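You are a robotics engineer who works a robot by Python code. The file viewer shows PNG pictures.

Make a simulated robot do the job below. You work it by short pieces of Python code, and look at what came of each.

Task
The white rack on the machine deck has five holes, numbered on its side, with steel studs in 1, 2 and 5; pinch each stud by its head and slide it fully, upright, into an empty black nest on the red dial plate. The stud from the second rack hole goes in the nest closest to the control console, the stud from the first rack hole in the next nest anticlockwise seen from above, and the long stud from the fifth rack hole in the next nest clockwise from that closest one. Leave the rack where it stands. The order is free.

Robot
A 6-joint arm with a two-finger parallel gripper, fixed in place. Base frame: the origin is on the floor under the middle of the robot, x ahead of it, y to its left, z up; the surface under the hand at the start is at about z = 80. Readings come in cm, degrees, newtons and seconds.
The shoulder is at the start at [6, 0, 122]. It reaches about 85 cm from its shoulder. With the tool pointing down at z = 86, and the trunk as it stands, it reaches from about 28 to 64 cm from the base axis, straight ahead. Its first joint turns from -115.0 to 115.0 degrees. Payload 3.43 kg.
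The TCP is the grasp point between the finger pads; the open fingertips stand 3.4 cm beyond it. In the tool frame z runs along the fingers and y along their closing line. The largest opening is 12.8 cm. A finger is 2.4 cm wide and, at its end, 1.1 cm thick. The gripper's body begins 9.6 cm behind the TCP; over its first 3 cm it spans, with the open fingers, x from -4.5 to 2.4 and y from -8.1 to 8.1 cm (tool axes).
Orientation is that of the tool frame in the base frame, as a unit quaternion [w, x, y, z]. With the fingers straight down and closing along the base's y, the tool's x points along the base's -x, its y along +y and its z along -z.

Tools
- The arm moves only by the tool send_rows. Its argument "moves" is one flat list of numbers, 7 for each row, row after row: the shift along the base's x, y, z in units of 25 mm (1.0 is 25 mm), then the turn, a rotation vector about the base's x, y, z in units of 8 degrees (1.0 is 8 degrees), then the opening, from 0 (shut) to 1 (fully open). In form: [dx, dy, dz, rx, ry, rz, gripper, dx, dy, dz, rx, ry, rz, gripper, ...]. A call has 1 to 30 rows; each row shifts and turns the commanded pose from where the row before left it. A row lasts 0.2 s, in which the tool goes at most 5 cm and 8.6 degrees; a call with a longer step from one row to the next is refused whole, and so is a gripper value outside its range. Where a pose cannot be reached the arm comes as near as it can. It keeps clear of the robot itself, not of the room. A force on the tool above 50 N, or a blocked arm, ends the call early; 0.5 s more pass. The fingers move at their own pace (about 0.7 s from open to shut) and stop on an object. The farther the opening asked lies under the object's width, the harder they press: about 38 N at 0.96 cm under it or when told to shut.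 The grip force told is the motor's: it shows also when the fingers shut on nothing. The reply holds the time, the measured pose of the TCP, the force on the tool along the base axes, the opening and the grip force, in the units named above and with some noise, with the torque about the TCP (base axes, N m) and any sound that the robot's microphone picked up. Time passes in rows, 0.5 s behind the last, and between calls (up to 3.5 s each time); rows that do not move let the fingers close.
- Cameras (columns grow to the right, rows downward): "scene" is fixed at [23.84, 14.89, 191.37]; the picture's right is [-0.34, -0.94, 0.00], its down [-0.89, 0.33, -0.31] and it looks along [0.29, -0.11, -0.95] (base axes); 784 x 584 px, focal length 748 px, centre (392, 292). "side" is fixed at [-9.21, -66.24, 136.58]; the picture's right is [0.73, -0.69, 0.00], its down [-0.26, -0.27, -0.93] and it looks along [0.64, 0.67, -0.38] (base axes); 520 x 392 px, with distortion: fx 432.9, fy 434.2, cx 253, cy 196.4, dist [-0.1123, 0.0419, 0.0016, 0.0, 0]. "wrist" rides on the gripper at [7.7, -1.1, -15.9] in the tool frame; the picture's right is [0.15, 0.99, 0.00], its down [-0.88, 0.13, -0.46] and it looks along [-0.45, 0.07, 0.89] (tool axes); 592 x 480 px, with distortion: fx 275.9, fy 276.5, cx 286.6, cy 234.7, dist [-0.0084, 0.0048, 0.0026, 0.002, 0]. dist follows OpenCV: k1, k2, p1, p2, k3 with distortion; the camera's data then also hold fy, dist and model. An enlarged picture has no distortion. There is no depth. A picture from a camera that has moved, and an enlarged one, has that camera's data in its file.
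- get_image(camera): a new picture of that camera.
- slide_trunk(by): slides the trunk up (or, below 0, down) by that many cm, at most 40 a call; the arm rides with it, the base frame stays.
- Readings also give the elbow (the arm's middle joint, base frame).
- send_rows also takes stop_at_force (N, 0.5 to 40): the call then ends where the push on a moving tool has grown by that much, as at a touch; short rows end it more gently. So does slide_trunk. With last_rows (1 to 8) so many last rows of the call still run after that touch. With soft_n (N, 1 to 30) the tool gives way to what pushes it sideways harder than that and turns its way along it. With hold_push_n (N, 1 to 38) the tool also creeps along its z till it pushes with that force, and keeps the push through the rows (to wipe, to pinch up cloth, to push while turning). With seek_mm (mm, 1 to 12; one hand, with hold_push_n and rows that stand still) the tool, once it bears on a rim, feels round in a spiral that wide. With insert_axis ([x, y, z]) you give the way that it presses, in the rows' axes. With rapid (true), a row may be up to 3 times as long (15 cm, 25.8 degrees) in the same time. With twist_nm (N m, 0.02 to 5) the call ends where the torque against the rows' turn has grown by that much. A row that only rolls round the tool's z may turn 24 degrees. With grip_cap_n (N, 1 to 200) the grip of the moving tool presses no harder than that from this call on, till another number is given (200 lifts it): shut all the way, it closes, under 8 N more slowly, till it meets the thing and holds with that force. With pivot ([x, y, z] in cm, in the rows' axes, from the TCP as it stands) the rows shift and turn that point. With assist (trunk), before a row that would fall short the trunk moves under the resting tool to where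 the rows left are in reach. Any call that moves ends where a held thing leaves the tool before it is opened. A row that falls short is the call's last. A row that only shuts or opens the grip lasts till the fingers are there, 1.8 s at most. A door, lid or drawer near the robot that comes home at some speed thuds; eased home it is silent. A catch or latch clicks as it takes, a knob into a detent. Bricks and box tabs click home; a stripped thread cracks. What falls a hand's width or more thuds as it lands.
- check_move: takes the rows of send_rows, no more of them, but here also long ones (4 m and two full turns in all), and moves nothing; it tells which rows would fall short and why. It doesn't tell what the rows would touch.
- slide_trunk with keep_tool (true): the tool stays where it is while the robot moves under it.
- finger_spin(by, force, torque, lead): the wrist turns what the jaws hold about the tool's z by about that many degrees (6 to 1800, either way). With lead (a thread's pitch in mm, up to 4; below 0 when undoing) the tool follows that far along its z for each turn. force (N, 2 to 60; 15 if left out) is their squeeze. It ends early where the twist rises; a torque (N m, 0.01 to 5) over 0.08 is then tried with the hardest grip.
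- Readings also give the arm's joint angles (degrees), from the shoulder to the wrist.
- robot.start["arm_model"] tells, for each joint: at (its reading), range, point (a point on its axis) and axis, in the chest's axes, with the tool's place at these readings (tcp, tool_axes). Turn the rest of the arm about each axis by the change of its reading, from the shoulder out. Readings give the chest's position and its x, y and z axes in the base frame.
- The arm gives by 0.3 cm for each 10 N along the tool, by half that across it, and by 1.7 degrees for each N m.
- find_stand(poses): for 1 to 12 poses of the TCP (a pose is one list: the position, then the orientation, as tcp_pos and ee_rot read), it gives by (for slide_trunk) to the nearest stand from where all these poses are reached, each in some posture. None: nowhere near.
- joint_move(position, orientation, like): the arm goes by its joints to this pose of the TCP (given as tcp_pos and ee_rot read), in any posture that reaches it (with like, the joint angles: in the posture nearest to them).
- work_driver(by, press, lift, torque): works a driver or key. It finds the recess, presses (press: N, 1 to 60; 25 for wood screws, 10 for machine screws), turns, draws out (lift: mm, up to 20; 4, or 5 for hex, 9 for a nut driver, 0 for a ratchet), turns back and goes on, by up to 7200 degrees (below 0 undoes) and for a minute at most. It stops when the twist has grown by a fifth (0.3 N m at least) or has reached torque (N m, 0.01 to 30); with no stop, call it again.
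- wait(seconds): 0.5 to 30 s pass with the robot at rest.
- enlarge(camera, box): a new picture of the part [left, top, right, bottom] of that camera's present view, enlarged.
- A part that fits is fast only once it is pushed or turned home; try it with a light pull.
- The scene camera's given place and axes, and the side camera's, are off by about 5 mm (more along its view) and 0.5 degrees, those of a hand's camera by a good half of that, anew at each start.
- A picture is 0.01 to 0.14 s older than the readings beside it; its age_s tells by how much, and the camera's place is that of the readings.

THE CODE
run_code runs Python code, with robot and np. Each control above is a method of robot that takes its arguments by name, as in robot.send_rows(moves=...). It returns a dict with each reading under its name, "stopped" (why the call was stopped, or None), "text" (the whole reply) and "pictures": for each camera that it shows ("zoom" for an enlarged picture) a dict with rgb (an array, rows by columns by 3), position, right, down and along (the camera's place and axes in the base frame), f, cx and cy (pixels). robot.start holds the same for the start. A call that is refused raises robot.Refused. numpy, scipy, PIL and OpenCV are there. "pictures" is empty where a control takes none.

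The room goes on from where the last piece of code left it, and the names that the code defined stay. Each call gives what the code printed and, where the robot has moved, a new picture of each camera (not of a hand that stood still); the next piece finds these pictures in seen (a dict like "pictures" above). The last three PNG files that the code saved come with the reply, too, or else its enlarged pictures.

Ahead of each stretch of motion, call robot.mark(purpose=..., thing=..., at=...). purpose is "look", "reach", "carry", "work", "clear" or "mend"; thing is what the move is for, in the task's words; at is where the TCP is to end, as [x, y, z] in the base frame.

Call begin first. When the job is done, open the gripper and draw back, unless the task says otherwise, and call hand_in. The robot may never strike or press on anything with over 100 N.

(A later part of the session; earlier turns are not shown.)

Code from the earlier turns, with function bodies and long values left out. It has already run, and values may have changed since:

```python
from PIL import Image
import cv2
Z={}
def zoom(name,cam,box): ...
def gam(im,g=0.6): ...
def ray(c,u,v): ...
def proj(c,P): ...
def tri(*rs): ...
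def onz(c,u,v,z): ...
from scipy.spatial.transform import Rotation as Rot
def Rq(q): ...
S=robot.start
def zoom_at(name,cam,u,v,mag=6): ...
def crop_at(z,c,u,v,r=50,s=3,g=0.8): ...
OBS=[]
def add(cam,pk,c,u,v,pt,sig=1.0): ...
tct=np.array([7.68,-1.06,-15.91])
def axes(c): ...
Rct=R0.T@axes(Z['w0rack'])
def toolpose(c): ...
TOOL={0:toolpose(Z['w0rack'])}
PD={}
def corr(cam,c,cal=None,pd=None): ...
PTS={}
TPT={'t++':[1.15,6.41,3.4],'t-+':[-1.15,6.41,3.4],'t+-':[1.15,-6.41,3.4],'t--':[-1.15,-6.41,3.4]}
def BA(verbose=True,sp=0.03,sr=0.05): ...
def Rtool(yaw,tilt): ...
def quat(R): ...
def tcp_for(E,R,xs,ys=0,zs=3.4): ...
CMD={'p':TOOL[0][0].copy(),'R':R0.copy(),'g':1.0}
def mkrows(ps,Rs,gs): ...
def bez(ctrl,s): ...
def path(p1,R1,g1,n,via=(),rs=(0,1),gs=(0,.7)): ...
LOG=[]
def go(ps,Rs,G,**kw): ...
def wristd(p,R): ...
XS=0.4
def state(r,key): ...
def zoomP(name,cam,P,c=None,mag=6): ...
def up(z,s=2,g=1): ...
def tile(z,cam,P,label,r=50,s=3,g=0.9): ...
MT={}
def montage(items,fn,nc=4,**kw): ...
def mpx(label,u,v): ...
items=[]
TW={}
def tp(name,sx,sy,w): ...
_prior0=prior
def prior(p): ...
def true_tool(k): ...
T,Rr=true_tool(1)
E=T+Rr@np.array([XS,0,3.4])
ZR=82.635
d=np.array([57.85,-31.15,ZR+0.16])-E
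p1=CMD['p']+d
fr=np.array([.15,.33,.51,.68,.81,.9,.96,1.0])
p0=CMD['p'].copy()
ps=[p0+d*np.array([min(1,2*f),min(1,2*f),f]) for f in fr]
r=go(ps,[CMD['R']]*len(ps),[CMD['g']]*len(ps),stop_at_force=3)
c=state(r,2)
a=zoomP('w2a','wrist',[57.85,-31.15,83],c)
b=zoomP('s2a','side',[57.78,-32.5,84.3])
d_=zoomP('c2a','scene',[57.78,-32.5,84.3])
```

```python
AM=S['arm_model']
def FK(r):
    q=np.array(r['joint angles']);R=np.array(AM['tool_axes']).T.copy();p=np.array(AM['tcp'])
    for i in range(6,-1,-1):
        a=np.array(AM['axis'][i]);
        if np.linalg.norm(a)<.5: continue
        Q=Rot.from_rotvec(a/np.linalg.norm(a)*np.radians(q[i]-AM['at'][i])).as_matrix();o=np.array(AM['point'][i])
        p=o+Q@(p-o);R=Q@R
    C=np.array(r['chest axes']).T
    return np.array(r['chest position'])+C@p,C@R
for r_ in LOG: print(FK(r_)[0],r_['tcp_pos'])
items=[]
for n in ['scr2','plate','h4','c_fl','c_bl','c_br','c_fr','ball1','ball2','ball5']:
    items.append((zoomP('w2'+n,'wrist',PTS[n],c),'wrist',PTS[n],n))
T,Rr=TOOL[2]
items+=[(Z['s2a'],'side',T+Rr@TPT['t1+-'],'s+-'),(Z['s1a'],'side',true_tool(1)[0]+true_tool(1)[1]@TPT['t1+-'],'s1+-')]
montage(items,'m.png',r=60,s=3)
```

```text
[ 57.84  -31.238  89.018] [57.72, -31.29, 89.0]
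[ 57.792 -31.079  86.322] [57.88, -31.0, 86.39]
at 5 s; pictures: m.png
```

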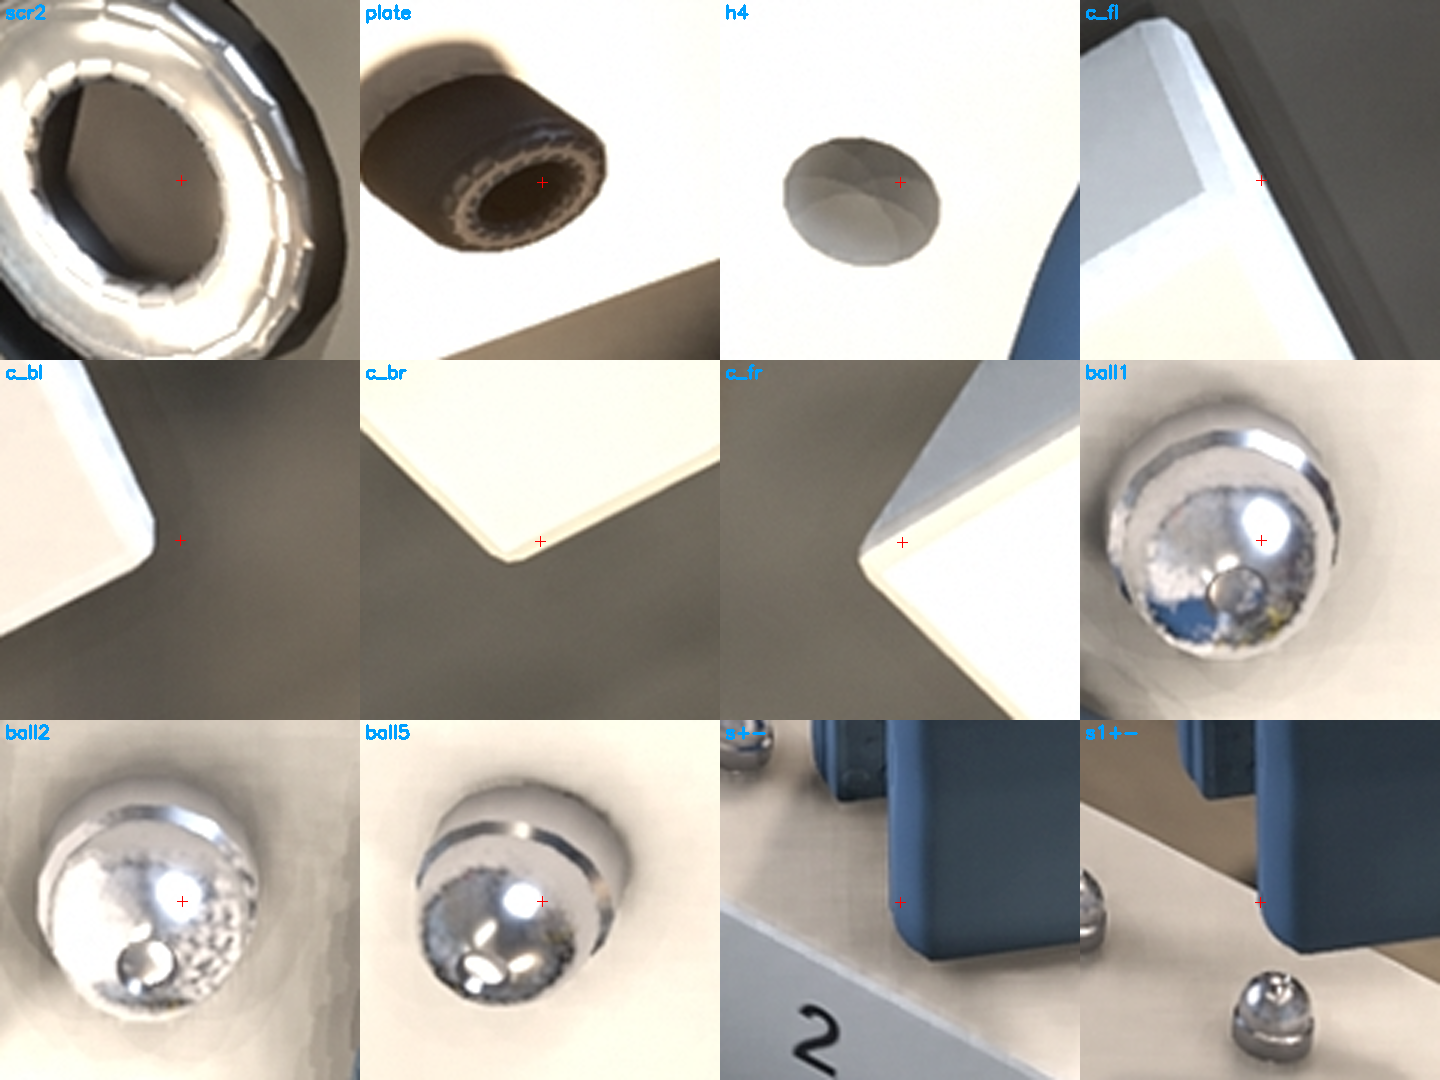

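```python
TOOL[0]=(np.array(AM['tcp'])+S['chest position'],np.array(AM['tool_axes']).T);TOOL[1]=FK(LOG[0]);TOOL[2]=FK(LOG[1]);PD.clear()
for k in TOOL:
    U,_,Vt=np.linalg.svd(TOOL[k][1]);TOOL[k]=(TOOL[k][0],U@Vt)
def setcam(c,T,R):
    A=R@Rct;c.update(position=T+R@tct,right=A[:,0],down=A[:,1],along=A[:,2]);return c
for o in OBS:
    if o[0]=='wrist': setcam(o[2],*TOOL[o[1]])
_add=add
def add(cam,pk,c,u,v,pt,sig=1.0):
    _add(cam,pk,c,u,v,pt,sig)
    if cam=='wrist': setcam(OBS[-1][2],*TOOL[pk])
for n,(u,v,sg) in {'scr2':(128,184,3),'plate':(530,197,2),'h4':(862,202,1),'c_fl':(1227,190,4),'c_bl':(149,562,4),'c_br':(508,562,4),'c_fr':(862,562,4),'ball1':(1222,560,3),'ball2':(146,922,3),'ball5':(506,925,3)}.items():
    z,x,y=mpx(n,u,v);add('wrist',2,z,x,y,n,sg)
add('side',2,Z['s2a'],405/2,457/2,'t1+-',2)
add('scene',2,Z['c2a'],422/1.5,522/1.5,'t1++',2);add('scene',2,Z['c2a'],533/1.5,559/1.5,'t1+-',2)
BA(sp=0.04,sr=0.07)
T,Rr=true_tool(2);print('tip',T+Rr@np.array([XS,0,3.4]),'corner',T+Rr@np.array([1.17,0,3.4]),'ball in tool',Rr.T@(PTS['ball2']-T))
```

```text
cost 16.719645352635602 103
scene [ 0.135 -0.21  -0.471 -0.49   0.231  0.153] [0.157 0.146 0.171 0.076 0.078 0.108]
side [ 0.019 -0.255  0.109  0.084  0.083 -0.134] [0.139 0.113 0.124 0.073 0.101 0.067]
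wrist [-0.295  0.169  0.071  0.016  0.194  0.101] [0.035 0.04  0.055 0.093 0.083 0.096]
b_fl [ 55.423 -26.591  79.964] [0.068 0.053 0.106]
b_fr [ 55.443 -41.399  79.928] [0.07  0.058 0.103]
ball1 [ 57.871 -28.418  83.251] [0.049 0.04  0.073]
ball2 [ 57.853 -31.201  83.251] [0.049 0.042 0.073]
ball5 [ 57.861 -39.607  83.254] [0.05  0.052 0.072]
blue [31.018 11.97  77.658] [0.094 0.091 0.09 ]
c_bl [ 60.317 -26.589  82.719] [0.056 0.044 0.074]
c_br [ 60.293 -41.446  82.696] [0.056 0.055 0.072]
c_fl [ 55.392 -26.589  82.703] [0.049 0.041 0.073]
c_fr [ 55.432 -41.441  82.686] [0.052 0.055 0.071]
green [ 30.996 -14.484  77.671] [0.061 0.063 0.082]
h3 [ 57.879 -34.015  82.709] [0.046 0.041 0.064]
h4 [ 57.875 -36.819  82.711] [0.041 0.041 0.063]
nA [51.115 12.846 96.908] [0.088 0.076 0.072]
nB [64.8   -3.14  96.903] [0.074 0.059 0.071]
nC [85.425  0.739 97.397] [0.11  0.087 0.102]
nD [92.434 20.552 97.397] [0.151 0.11  0.104]
nE [78.797 36.566 96.905] [0.159 0.119 0.074]
nF [58.1   32.687 96.905] [0.128 0.107 0.074]
pA [48.883 13.226 96.161] [0.087 0.075 0.064]
pB [63.362 -4.866 96.164] [0.068 0.055 0.063]
pF [57.309 34.809 96.163] [0.131 0.11  0.067]
plate [ 74.515 -13.317  81.004] [0.076 0.059 0.078]
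scr1 [ 45.978 -15.005  79.917] [0.056 0.048 0.068]
scr2 [ 45.971 -34.983  79.916] [0.044 0.043 0.066]
scr3 [46.034 49.967 79.913] [0.161 0.145 0.07 ]
t++ [1.173 6.489 3.401] [0.02  0.017 0.028]
t+- [ 1.174 -6.48   3.403] [0.021 0.02  0.028]
t-+ [-1.168  6.461  3.411] [0.026 0.038 0.035]
t-- [-1.177 -6.444  3.391] [0.027 0.036 0.039]
t1++ [1.174 0.995 3.401] [0.024 0.02  0.034]
t1+- [ 1.177 -0.998  3.401] [0.024 0.019 0.033]
pose 0 [-0.013  0.002 -0.012  0.026  0.009  0.022]
pose 1 [-0.009  0.028 -0.025  0.017  0.009 -0.004]
pose 2 [ 0.02  -0.029  0.034 -0.019 -0.007 -0.013]
tip [ 57.824 -31.114  82.933] corner [ 57.239 -30.622  82.84 ] ball in tool [ 0.284 -0.047  3.094]
at 5 s; pictures: none, as the robot has not moved
```

```python
d=np.array([0,0,-0.09])+CMD['R'][:,1]*(-0.03)
p1=CMD['p']+d;R=CMD['R'];g=CMD['g']
robot.mark(purpose='reach',thing='stud in the second rack hole',at=[float(x) for x in p1])
r=go([p1]*6,[R]*6,[g,0,0,0,0,0],grip_cap_n=20)
def state(r,key):
    T,Rr=FK(r);U,_,Vt=np.linalg.svd(Rr);TOOL[key]=(T,U@Vt);T,Rr=TOOL[key]
    c=robot.get_image(camera='wrist')['pictures']['wrist']
    print('FK',T,'FK-cmd',T-CMD['p'],'rot err',np.degrees(Rot.from_matrix(Rr@CMD['R'].T).as_rotvec()))
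    return setcam(dict(c),T,Rr)
def zoomP(name,cam,P,c=None,mag=6):
    c=c or S['pictures'][cam]
    u,v=proj(corr(cam,c),P);z=zoom_at(name,cam,u,v,mag)
    if cam=='wrist': z.update({k:c[k] for k in ('position','right','down','along')})
    return z
c=state(r,3)
a=zoomP('w3a','wrist',[57.85,-31.15,83],c);b=zoomP('s3a','side',[57.78,-32.5,84.3]);d_=zoomP('c3a','scene',[57.78,-32.5,84.3])
Image.fromarray(up(a)).save('a.png');Image.fromarray(up(d_,1.5)).save('c.png')
```

```text
clock: 7.0
tcp_pos: [57.87, -31.04, 86.39]
ee_rot: [0.058, 0.342, 0.938, -0.022]
contact_force: [-1.4, -0.2, 3.7]
mean force: [-0.87, 0.16, 3.81]
ft_torque: [0.02, 0.01, -0.01]
width: 0.78
grip_force: 22.7
joint angles: [30.5, 79.2, 0.0, 42.5, -1.5, 51.3, 10.4]
elbow: [31.81, -15.14, 123.89]
joints allow a turn about the tool's z of: [160.0, -180.0]
trunk travel left (down, up): [-90.0, 9.0]
chest position: [-0.06, 0.01, 122.05]
chest axes: [[1.0, 0.0, 0.0004], [0.0, 1.0, -0.0002], [-0.0004, 0.0002, 1.0]]
cmd [ 57.764 -31.133  86.211] stopped None
FK [ 57.828 -31.145  86.348] FK-cmd [ 0.064 -0.012  0.137] rot err [-0.076 -0.106 -0.033]
at 7 s; pictures: scene, wrist, side, a.png, c.png
```

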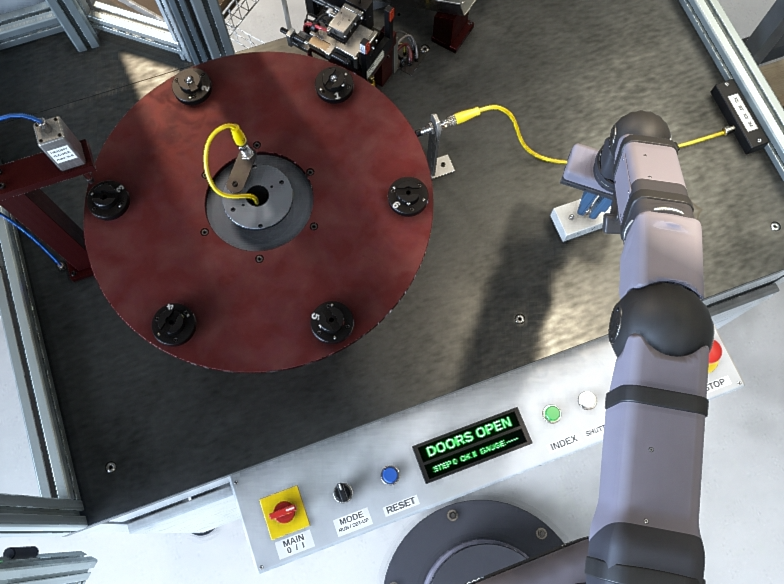

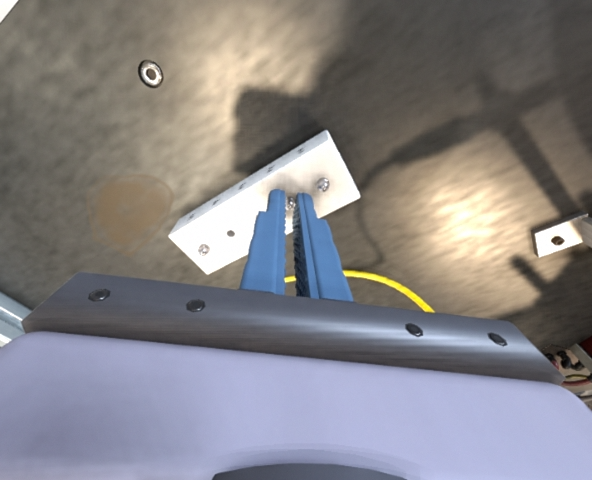

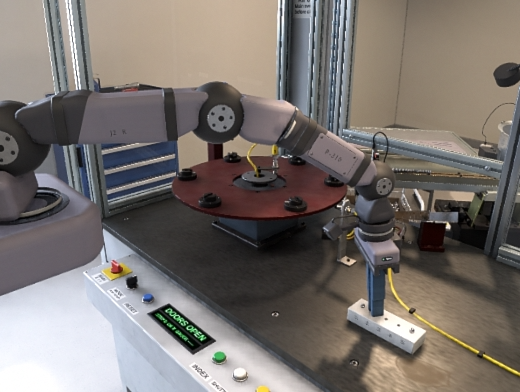

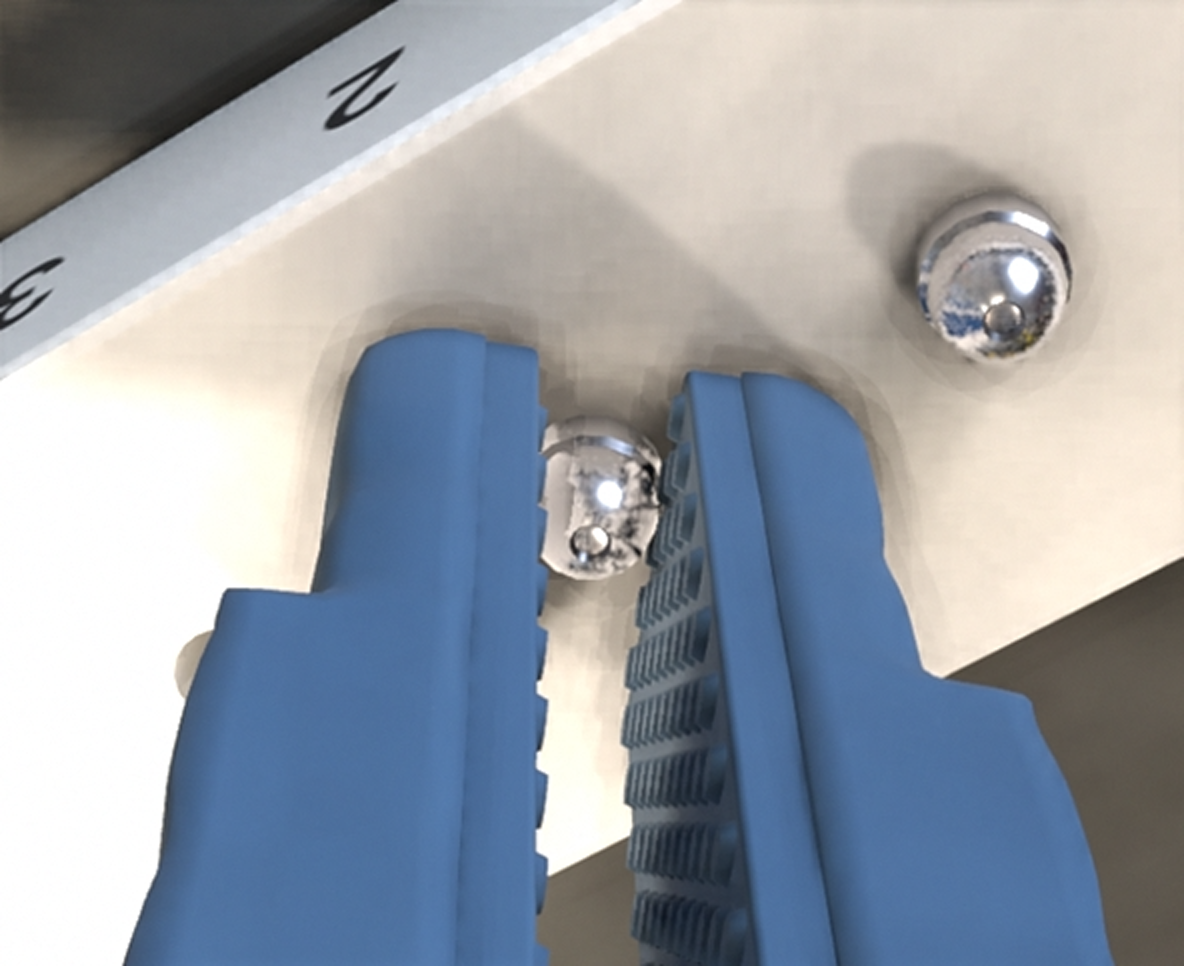

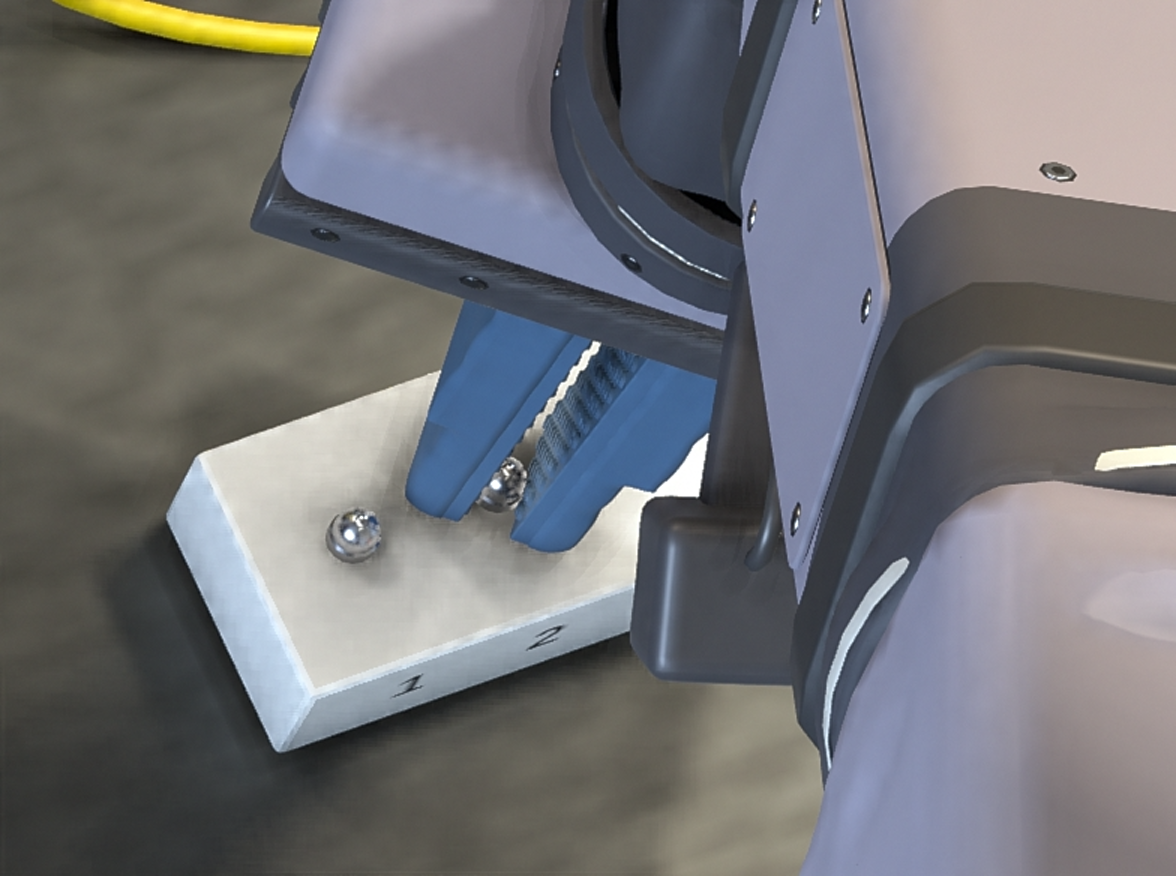

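```python
def flow(p1,R1,g1,n,up0,via,rs=(.25,.9),gs=(0.3,.8),down1=0):
    p0=CMD['p'].copy();a=p0+[0,0,up0];b=np.array(p1)+[0,0,down1]
    pts=np.array([p0+(a-p0)*s for s in np.linspace(0,1,20)[:-1]]+[bez([a]+list(via)+[b],s) for s in np.linspace(0,1,400)]+([b+(np.array(p1)-b)*s for s in np.linspace(0,1,20)[1:]] if down1 else []))
    Ls=np.r_[0,np.cumsum(np.linalg.norm(np.diff(pts,axis=0),axis=1))]
    rv=Rot.from_matrix(R1@CMD['R'].T).as_rotvec();ps=[];Rs=[];G=[]
    sm=lambda x:(lambda y:y*y*(3-2*y))(min(max(x,0),1))
    for i in range(1,n+1):
        s=i/n;e=10*s**3-15*s**4+6*s**5
        ps.append(np.array([np.interp(e*Ls[-1],Ls,pts[:,k]) for k in range(3)]))
        Rs.append(Rot.from_rotvec(rv*sm((s-rs[0])/(rs[1]-rs[0]))).as_matrix()@CMD['R'])
        G.append(CMD['g']+(g1-CMD['g'])*min(max((s-gs[0])/(gs[1]-gs[0]),0),1))
    return ps,Rs,G
R=Rtool(-30,7)
pA=tcp_for([51.115,12.846,101.0],R,0.33)
pl=flow(pA,R,0,26,3.5,[CMD['p']+[0,0,21],pA+[0,-6,5]])
print(np.array(pl[0]),np.linalg.norm(np.diff(np.array(pl[0]),axis=0),axis=1).max())
ck=robot.check_move(moves=mkrows(*pl));print(ck['text'])
assert 'every row' in ck['text']
robot.mark(purpose='carry',thing='stud from the second rack hole to the nest closest to the console',at=[float(x) for x in pA-[0,0,3.4]])
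r=go(*pl)
c=state(r,4)
a=zoomP('w4a','wrist',PTS['nA']+[0,0,1.5],c);b=zoomP('s4a','side',PTS['nA']+[0,0,1.5])
Image.fromarray(up(a,2,.7)).save('a.png');Image.fromarray(up(b,3,.7)).save('b.png')
```

```text
[[ 57.764 -31.133  86.241]
 [ 57.764 -31.133  86.438]
 [ 57.764 -31.133  86.93 ]
 [ 57.764 -31.133  87.811]
 [ 57.764 -31.133  89.138]
 [ 57.752 -31.069  90.935]
 [ 57.67  -30.601  93.155]
 [ 57.47  -29.462  95.614]
 [ 57.134 -27.533  98.048]
 [ 56.676 -24.884 100.244]
 [ 56.128 -21.684 102.109]
 [ 55.522 -18.108 103.625]
 [ 54.887 -14.312 104.809]
 [ 54.248 -10.433 105.686]
 [ 53.629  -6.596 106.283]
 [ 53.048  -2.91  106.628]
 [ 52.524   0.523 106.75 ]
 [ 52.07    3.62  106.68 ]
 [ 51.699   6.308 106.451]
 [ 51.415   8.536 106.098]
 [ 51.22   10.273 105.669]
 [ 51.107  11.515 105.22 ]
 [ 51.056  12.3   104.825]
 [ 51.042  12.711 104.555]
 [ 51.04   12.866 104.434]
 [ 51.04   12.889 104.415]] 4.027486788255871
every row is in reach
clock: 12.3
tcp_pos: [51.24, 12.95, 104.28]
ee_rot: [0.06, 0.258, 0.964, -0.016]
contact_force: [0.4, 0.0, -0.1]
ft_torque: [0.01, -0.01, 0.02]
width: 0.78
grip_force: 22.9
joint angles: [-18.8, 32.4, 0.0, 95.8, -7.3, 47.5, 53.5]
elbow: [23.71, 6.07, 145.49]
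joints allow a turn about the tool's z of: [120.0, -220.0]
trunk travel left (down, up): [-90.0, 9.0]
chest position: [0.0, 0.01, 122.05]
chest axes: [[1.0, 0.0, -0.0001], [0.0, 1.0, -0.0001], [0.0001, 0.0001, 1.0]]
cmd [ 51.04   12.889 104.415] stopped None
FK [ 51.072  12.868 104.34 ] FK-cmd [ 0.032 -0.021 -0.075] rot err [-0.146  0.059  0.025]
at 12 s; pictures: scene, wrist, side, a.png, b.png
```

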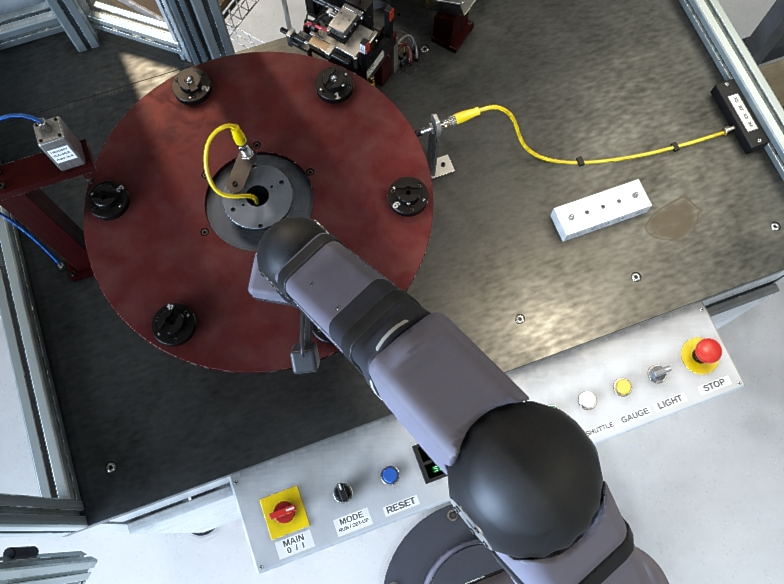

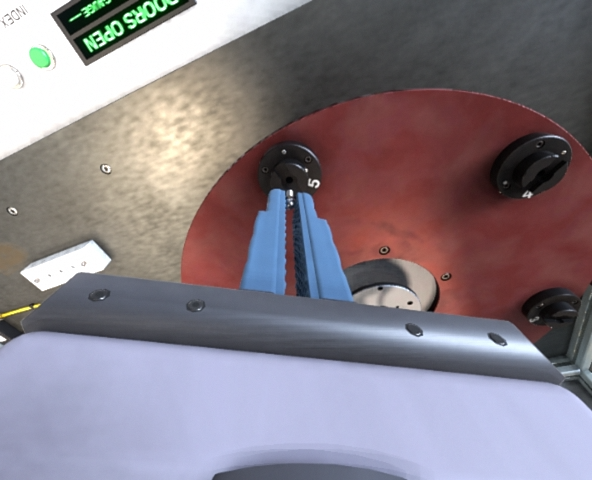

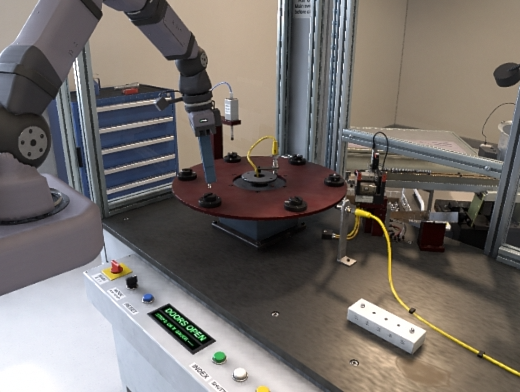

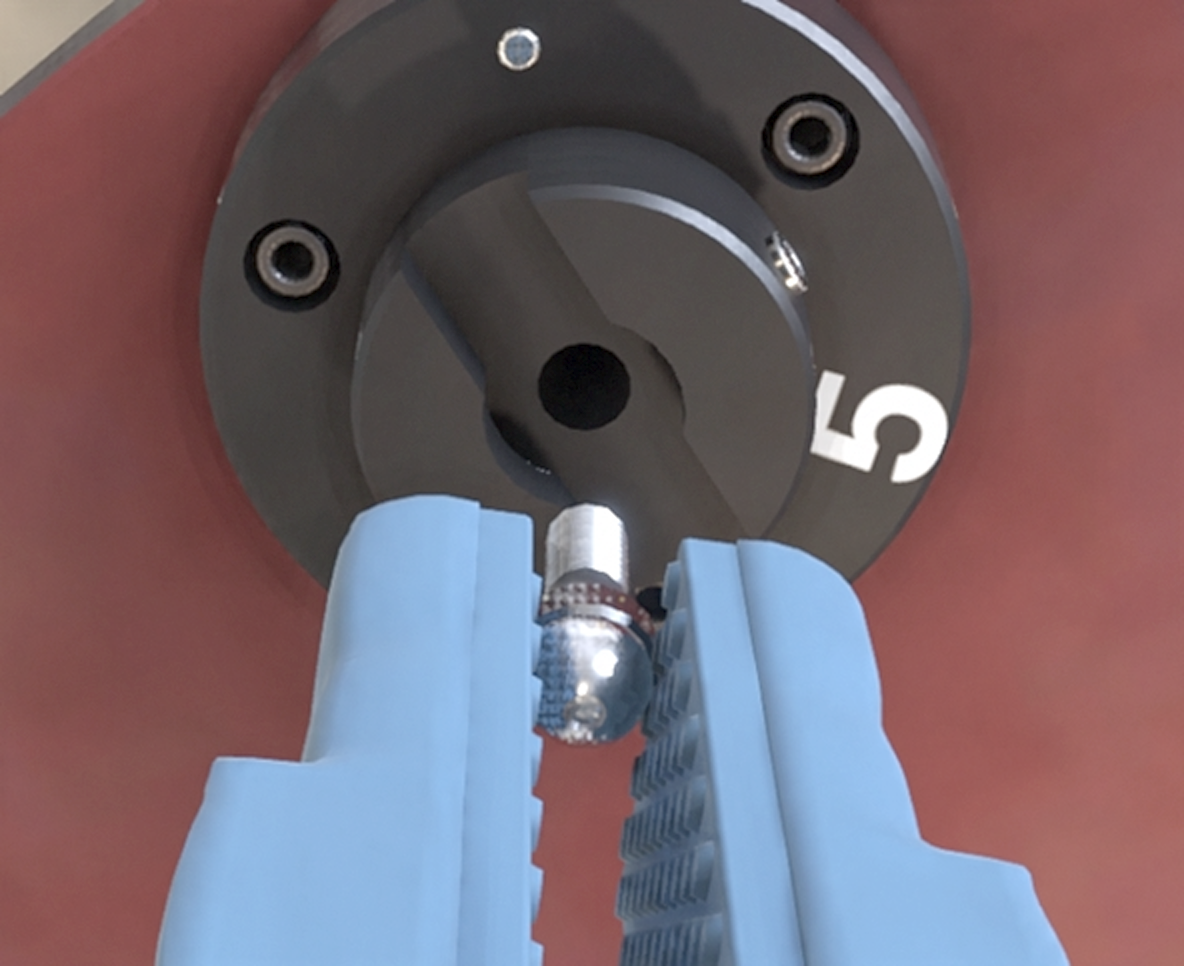

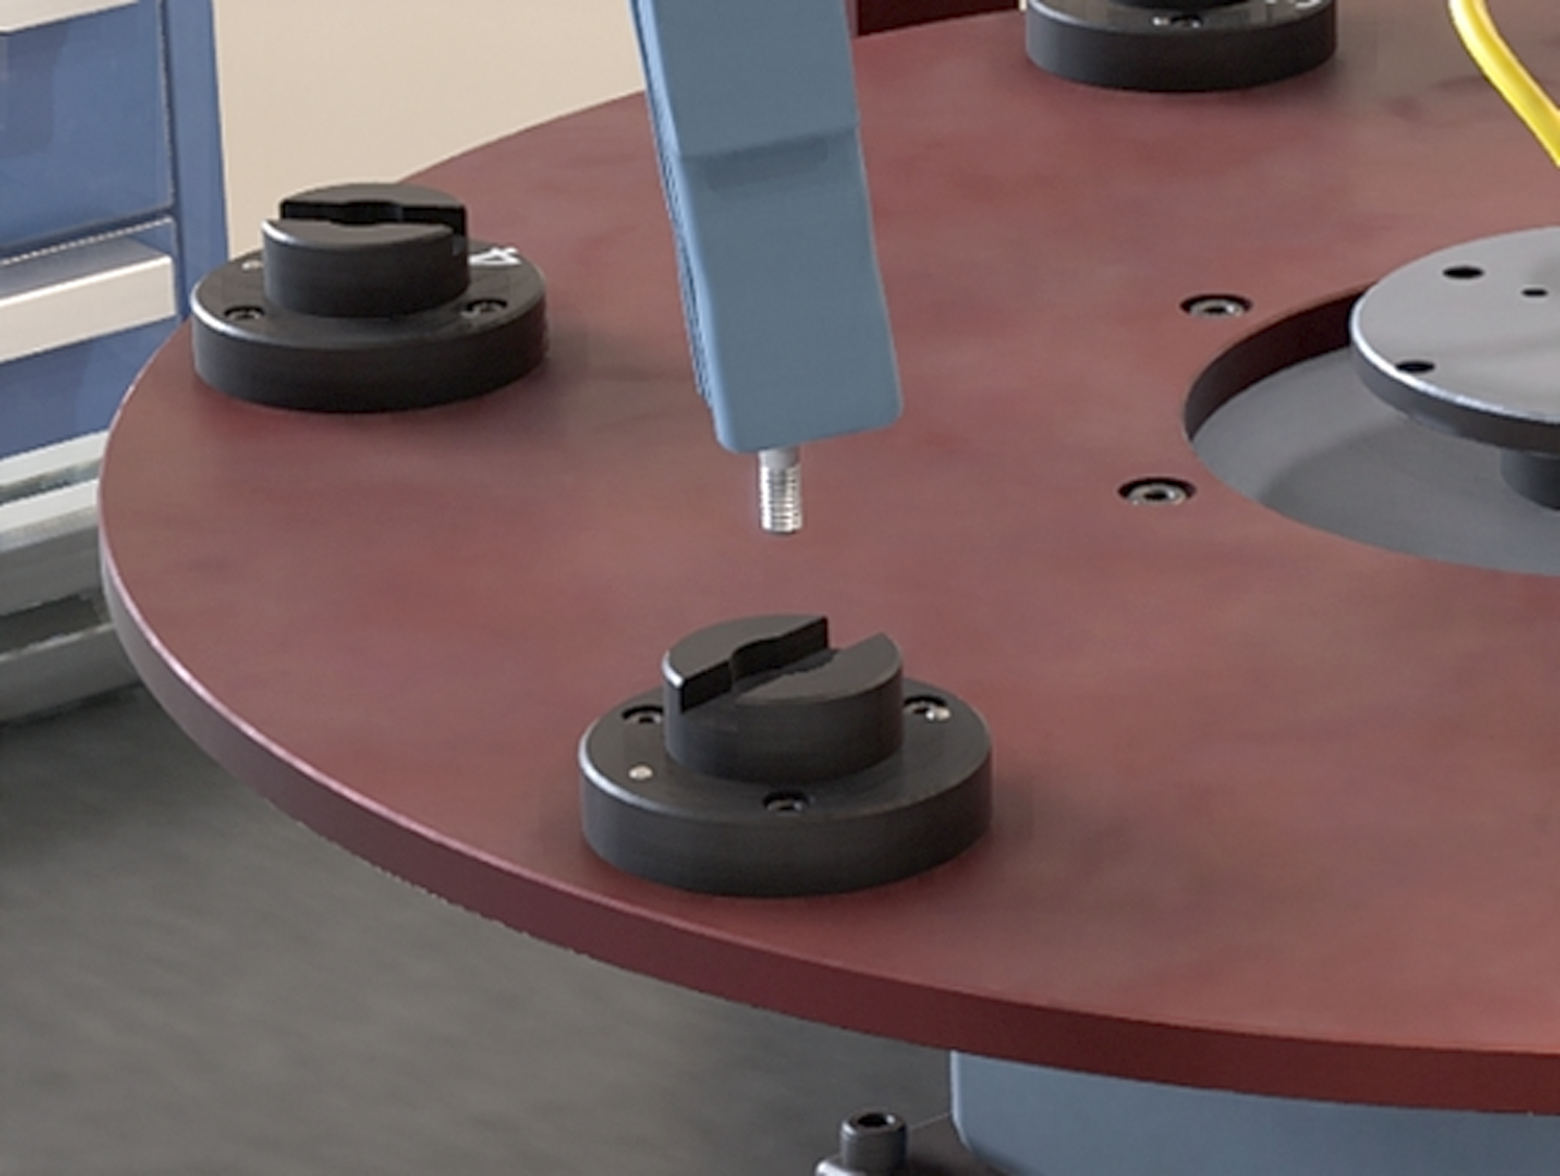

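```python
items=[]
for n in ['nA','pA','nF','pF','scr1','scr2','green','h3','h4','nE']:
    items.append((zoomP('w4'+n,'wrist',PTS[n],c),'wrist',PTS[n],n))
T,Rr=TOOL[4]
tipg=T+Rr@np.array([.33,0,3.4])-[0,0,1.8]
items+=[(Z['s4a'],'side',tipg,'stip'),(Z['w4a'],'wrist',tipg,'wtip')]
montage(items,'m.png',r=60,s=3,g=.6)
```

```text
at 12 s; pictures: m.png
```

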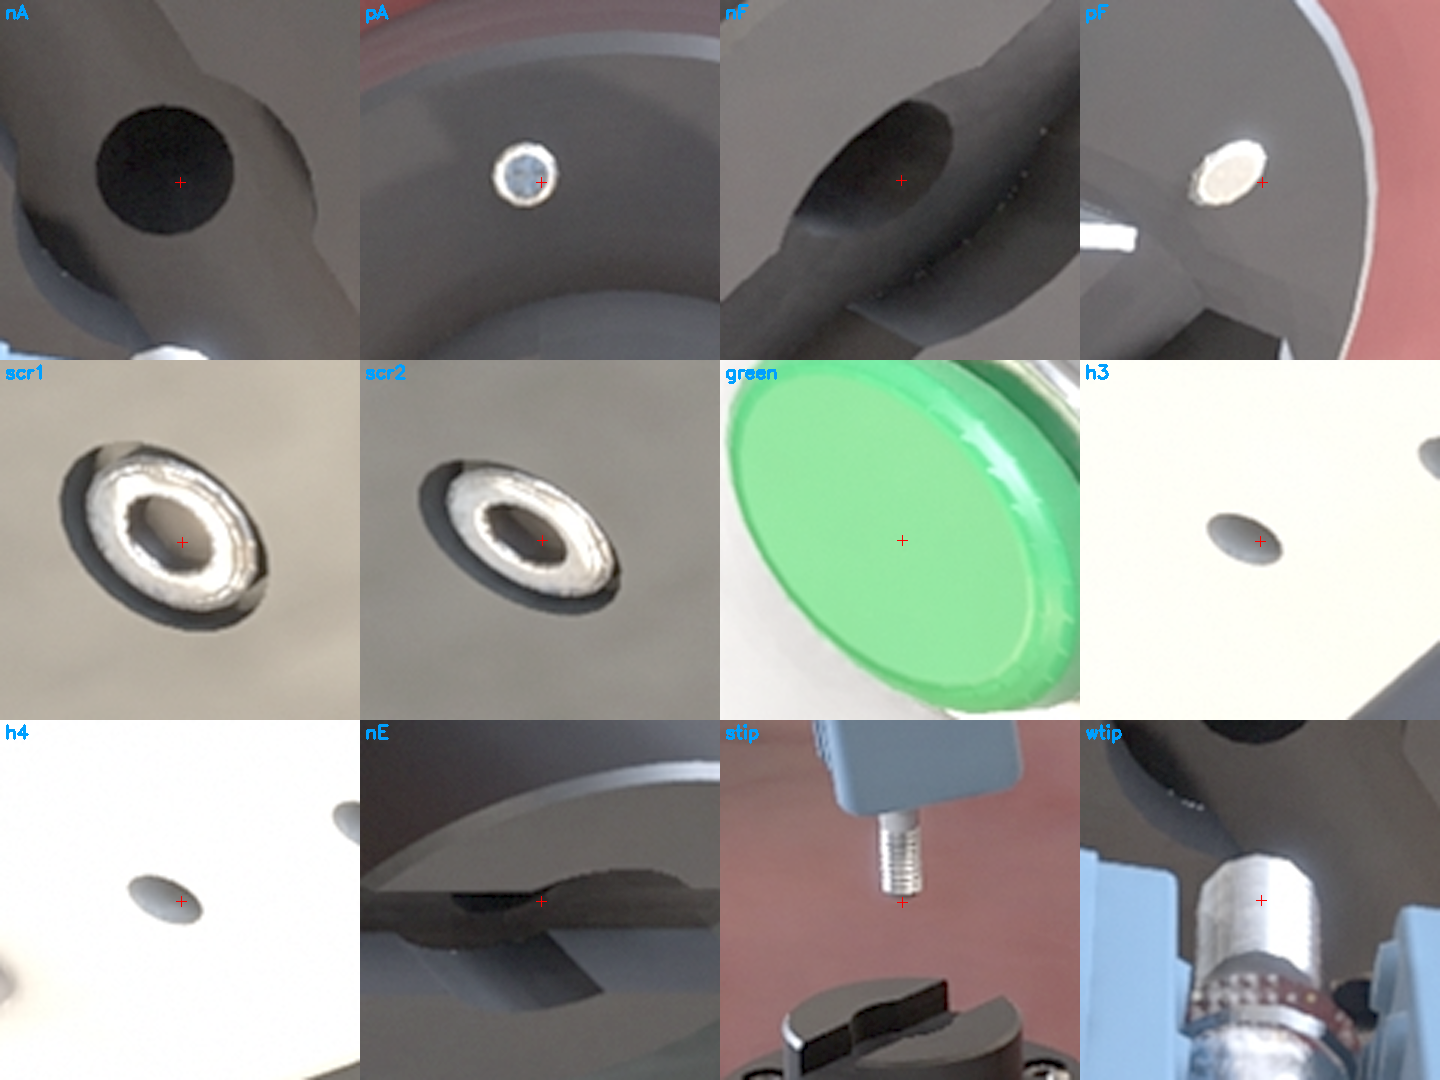

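```python
for n,(u,v,sg) in {'nA':(165,170,.7),'pA':(525,175,1),'nF':(872,167,2),'pF':(1232,172,1.5),'scr1':(171,533,2),'scr2':(527,533,2),'green':(882,518,2.5),'h3':(1244.5,538.5,1),'h4':(165.5,899.5,1)}.items():
    z,x,y=mpx(n,u,v);add('wrist',4,z,x,y,n,sg)
z,x,y=mpx('stip',902,889);add('side',4,z,x,y,'tipA',.7)
z,x,y=mpx('wtip',1256,906);add('wrist',4,z,x,y,'tipA',1.5)
TPT['tipA']=Rr.T@(tipg-T)
add('side',None,Z['s4a'],(783+.5)/3-.5,(657+.5)/3-.5,'bA',.7);add('wrist',4,Z['w4a'],585/2,415/2,'bA',2)
PTS['bA']=PTS['nA']+[0,0,.5]
SAME=[('bA','nA')]
_prior1=prior
def prior(p):
    r=_prior1(p)
    for a,b in SAME: r+=list((p[a]-p[b])[:2]/.005)
    return r
BA(sp=0.04,sr=0.07)
T,Rr=true_tool(4);tip=T+Rr@TPT['tipA'];print('tip',tip,'hole',PTS['nA'],'diff',PTS['nA']-tip)
T3,R3=true_tool(2);bt=R3.T@(PTS['ball2']-T3);bt[1]=0;print('ball tool',bt,'axis',Rr@(bt-TPT['tipA']))
```

```text
cost 20.156585337368142 116
scene [ 0.142 -0.194 -0.371 -0.499  0.249  0.093] [0.129 0.132 0.115 0.073 0.069 0.065]
side [ 0.084 -0.266  0.145  0.063  0.039 -0.152] [0.108 0.113 0.099 0.07  0.069 0.054]
wrist [-0.312  0.172  0.081  0.026  0.243  0.062] [0.028 0.036 0.051 0.081 0.063 0.067]
bA [51.066 12.815 97.367] [0.047 0.04  0.059]
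b_fl [ 55.405 -26.599  79.973] [0.065 0.051 0.103]
b_fr [ 55.439 -41.396  79.939] [0.069 0.057 0.101]
ball1 [ 57.855 -28.422  83.256] [0.047 0.038 0.07 ]
ball2 [ 57.84  -31.202  83.257] [0.047 0.04  0.07 ]
ball5 [ 57.856 -39.602  83.259] [0.049 0.05  0.069]
blue [30.982 11.907 77.673] [0.06  0.056 0.081]
c_bl [ 60.295 -26.592  82.728] [0.052 0.041 0.071]
c_br [ 60.287 -41.436  82.704] [0.055 0.053 0.069]
c_fl [ 55.376 -26.597  82.712] [0.046 0.039 0.07 ]
c_fr [ 55.43  -41.435  82.695] [0.051 0.054 0.068]
green [ 30.974 -14.52   77.691] [0.047 0.045 0.07 ]
h3 [ 57.867 -34.014  82.719] [0.042 0.039 0.059]
h4 [ 57.868 -36.815  82.721] [0.04  0.039 0.059]
nA [51.066 12.815 96.882] [0.047 0.039 0.06 ]
nB [64.761 -3.15  96.879] [0.049 0.04  0.061]
nC [85.356  0.745 97.375] [0.082 0.056 0.099]
nD [92.332 20.543 97.375] [0.105 0.067 0.1  ]
nE [78.694 36.527 96.88 ] [0.096 0.072 0.063]
nF [58.024 32.634 96.878] [0.071 0.061 0.062]
pA [48.844 13.183 96.154] [0.047 0.04  0.057]
pB [63.321 -4.877 96.154] [0.046 0.038 0.057]
pF [57.229 34.747 96.151] [0.072 0.063 0.059]
plate [ 74.466 -13.317  81.017] [0.062 0.044 0.074]
scr1 [ 45.958 -15.024  79.914] [0.044 0.038 0.061]
scr2 [ 45.971 -34.992  79.915] [0.042 0.041 0.06 ]
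scr3 [45.949 49.875 79.912] [0.093 0.093 0.064]
t++ [1.174 6.488 3.401] [0.02  0.016 0.028]
t+- [ 1.172 -6.479  3.403] [0.021 0.019 0.028]
t-+ [-1.166  6.461  3.411] [0.026 0.037 0.035]
t-- [-1.177 -6.44   3.39 ] [0.027 0.036 0.039]
t1++ [1.175 0.993 3.401] [0.024 0.02  0.034]
t1+- [ 1.177 -0.999  3.4  ] [0.024 0.019 0.033]
tipA [ 0.559 -0.022  5.05 ] [0.031 0.025 0.061]
pose 0 [-0.009 -0.006 -0.029 -0.015  0.012  0.013]
pose 1 [-0.017  0.026 -0.027  0.011  0.014 -0.005]
pose 2 [ 0.012 -0.031  0.034 -0.025 -0.003 -0.013]
pose 4 [ 0.012  0.012  0.018  0.044 -0.026  0.03 ]
tip [51.122 12.821 99.277] hole [51.066 12.815 96.882] diff [-0.056 -0.006 -2.395]
ball tool [0.287 0.    3.087] axis [0.039 0.007 1.982]
at 12 s; pictures: none, as the robot has not moved
```

```python
def descend(d,fr,lat=2,**kw):
    p0=CMD['p'].copy();ps=[p0+np.array(d)*np.array([min(1,lat*f),min(1,lat*f),f]) for f in fr]
    return go(ps,[CMD['R']]*len(ps),[CMD['g']]*len(ps),**kw)
r=descend([-0.056,-0.006,-2.15],[.18,.4,.62,.8,.93,1.0],stop_at_force=3)
c=state(r,5)
a=zoomP('w5a','wrist',PTS['nA']+[0,0,.5],c);b=zoomP('s5a','side',PTS['nA']+[0,0,1.5])
T,Rr=TOOL[5]
montage([(a,'wrist',PTS['nA'],'hole'),(a,'wrist',T+Rr@TPT['tipA'],'wtip'),(b,'side',T+Rr@TPT['tipA'],'stip'),(zoomP('w5p','wrist',PTS['pA'],c),'wrist',PTS['pA'],'pA')],'m.png',nc=2,r=60,s=5,g=.6)
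```

```text
clock: 13.9
tcp_pos: [50.95, 12.87, 102.21]
ee_rot: [0.06, 0.258, 0.964, -0.016]
contact_force: [0.1, -0.1, 0.2]
ft_torque: [0.01, 0.01, 0.0]
width: 0.78
grip_force: 22.4
joint angles: [-18.8, 34.5, 0.0, 96.7, -7.6, 44.3, 54.1]
elbow: [24.6, 6.23, 144.23]
joints allow a turn about the tool's z of: [120.0, -220.0]
trunk travel left (down, up): [-90.0, 9.0]
chest position: [0.0, -0.01, 122.05]
chest axes: [[1.0, 0.0, -0.0001], [0.0, 1.0, 0.0], [0.0001, 0.0, 1.0]]
cmd [ 50.984  12.883 102.265] stopped None
FK [ 51.119  12.901 102.302] FK-cmd [0.135 0.017 0.037] rot err [ 0.011 -0.131 -0.06 ]
at 14 s; pictures: scene, wrist, side, m.png
```

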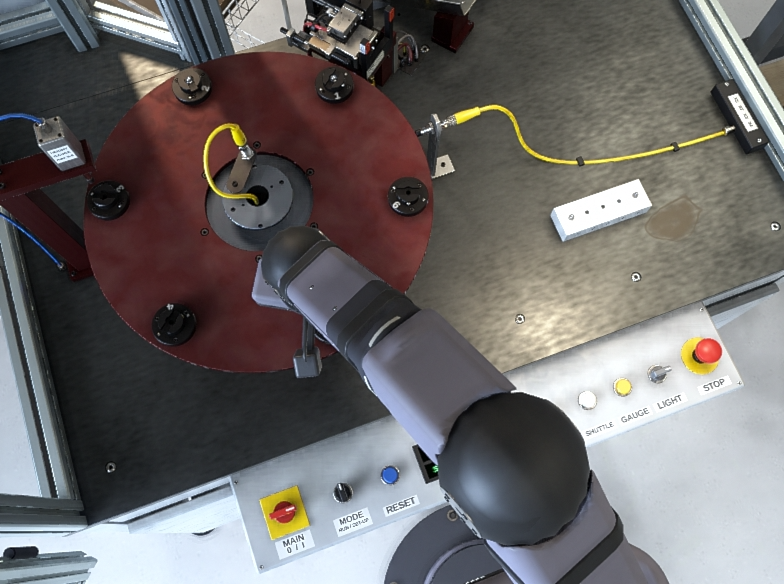

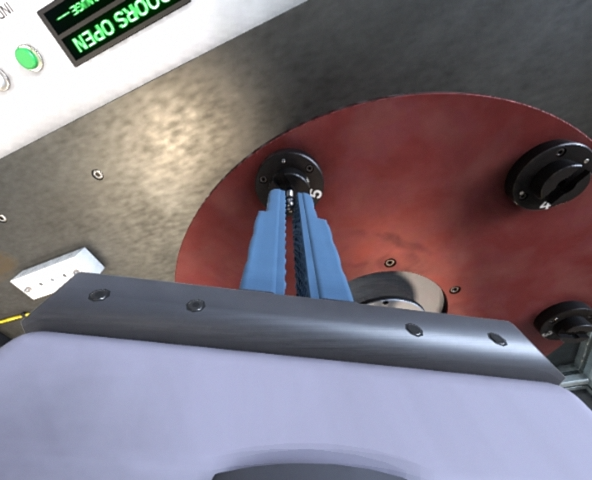

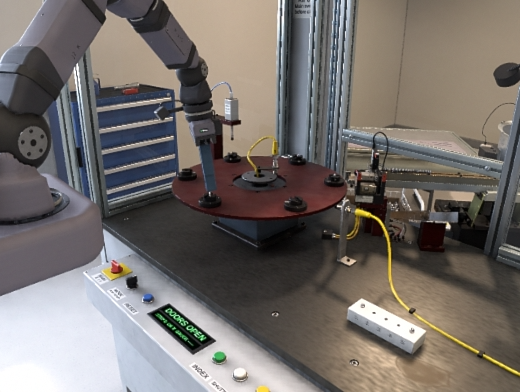

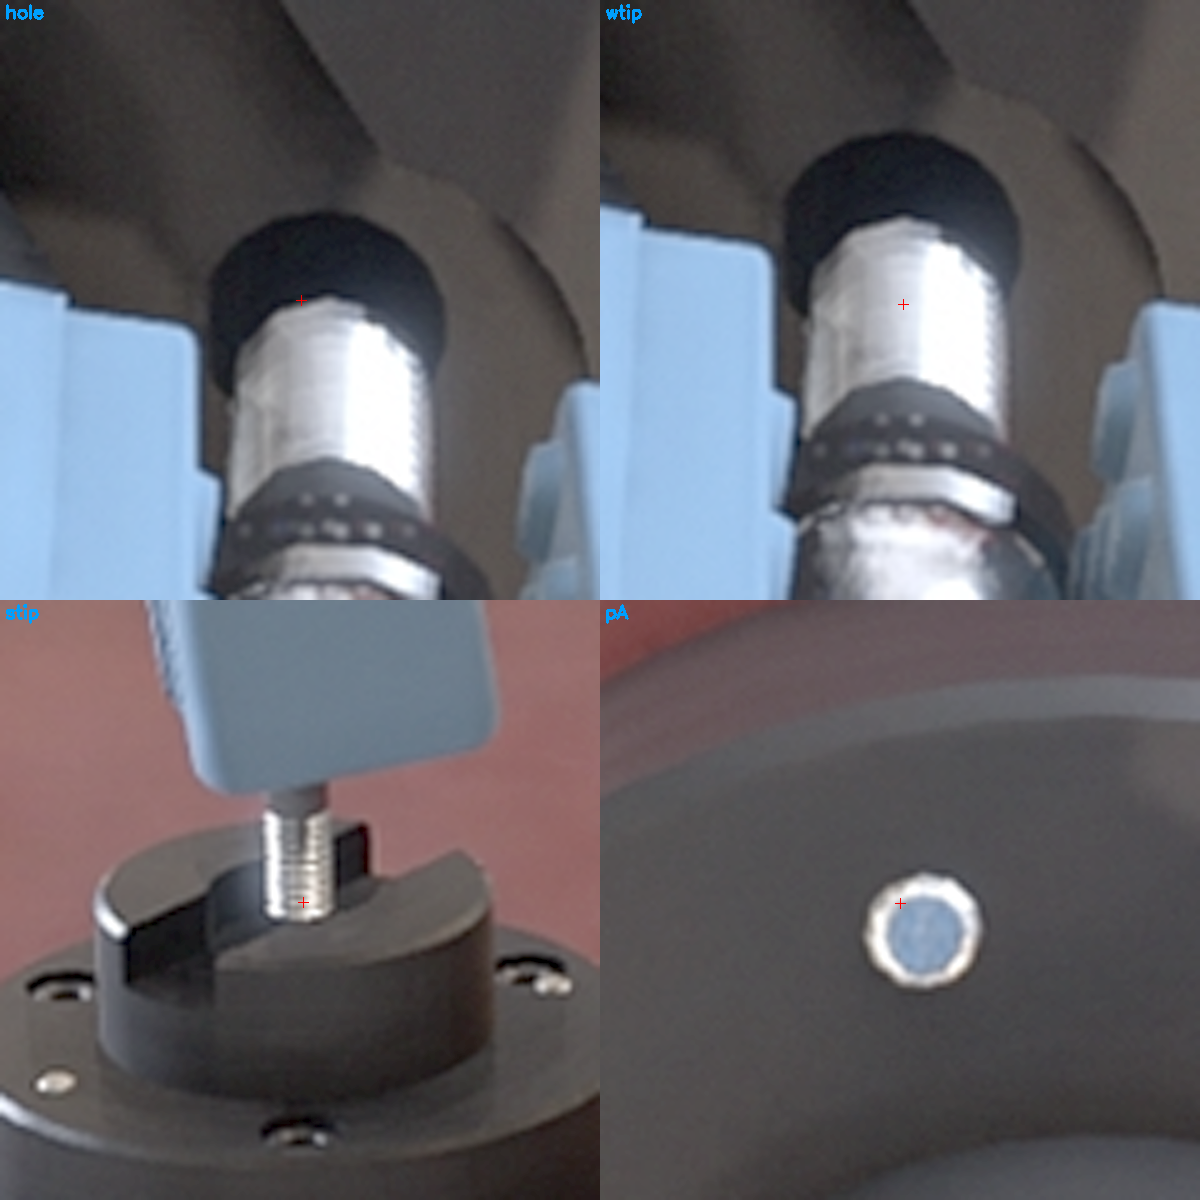

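```python
z,x,y=mpx('hole',326.5,318);add('wrist',5,z,x,y,'nA',.7)
z,x,y=mpx('pA',924,931);add('wrist',5,z,x,y,'pA',.7)
z,x,y=mpx('stip',299,910);add('side',5,z,x,y,'tipA',.5)
z,x,y=mpx('stip',294.5,893);add('side',None,z,x,y,'bA',.5)
BA(False,sp=0.06,sr=0.08)
for k in (4,5):
    T,Rr=true_tool(k);tip=T+Rr@TPT['tipA'];print(k,T,'tip',tip,'hole',PTS['nA'],'diff',PTS['nA']-tip,'boss',PTS['bA'])
```

```text
4 [ 51.115  12.898 104.371] tip [51.16  12.837 99.272] hole [51.104 12.833 96.874] diff [-0.057 -0.004 -2.399] boss [51.104 12.834 97.353]
5 [ 51.08   12.878 102.287] tip [51.14  12.826 97.188] hole [51.104 12.833 96.874] diff [-0.036  0.007 -0.315] boss [51.104 12.834 97.353]
at 14 s; pictures: none, as the robot has not moved
```

```python
r=descend([-0.033,0.007,-1.27],[.12,.24,.36,.5,.64,.77,.88,.95,1.0],lat=6,stop_at_force=3)
c=state(r,6)
a=zoomP('w6a','wrist',PTS['nA']+[0,0,.5],c);b=zoomP('s6a','side',PTS['nA']+[0,0,1.5])
montage([(a,'wrist',PTS['nA']+[0,0,.7],'hole'),(b,'side',PTS['bA'],'stip')],'m.png',nc=2,r=120,s=3,g=.6)
```

```text
clock: 15.9
tcp_pos: [51.13, 12.85, 100.99]
ee_rot: [0.06, 0.258, 0.964, -0.016]
contact_force: [-0.8, 0.8, 0.5]
ft_torque: [-0.05, -0.01, -0.02]
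width: 0.78
grip_force: 22.4
joint angles: [-18.8, 35.9, 0.0, 97.0, -7.8, 42.6, 54.4]
elbow: [25.16, 6.71, 143.9]
joints allow a turn about the tool's z of: [110.0, -220.0]
trunk travel left (down, up): [-90.0, 9.0]
chest position: [0.0, -0.01, 122.05]
chest axes: [[1.0, 0.0, -0.0001], [0.0, 1.0, 0.0], [0.0001, 0.0, 1.0]]
cmd [ 50.951  12.89  100.995] stopped None
FK [ 51.137  12.92  101.076] FK-cmd [0.186 0.03  0.081] rot err [ 0.042 -0.133 -0.054]
at 16 s; pictures: scene, wrist, side, m.png
```

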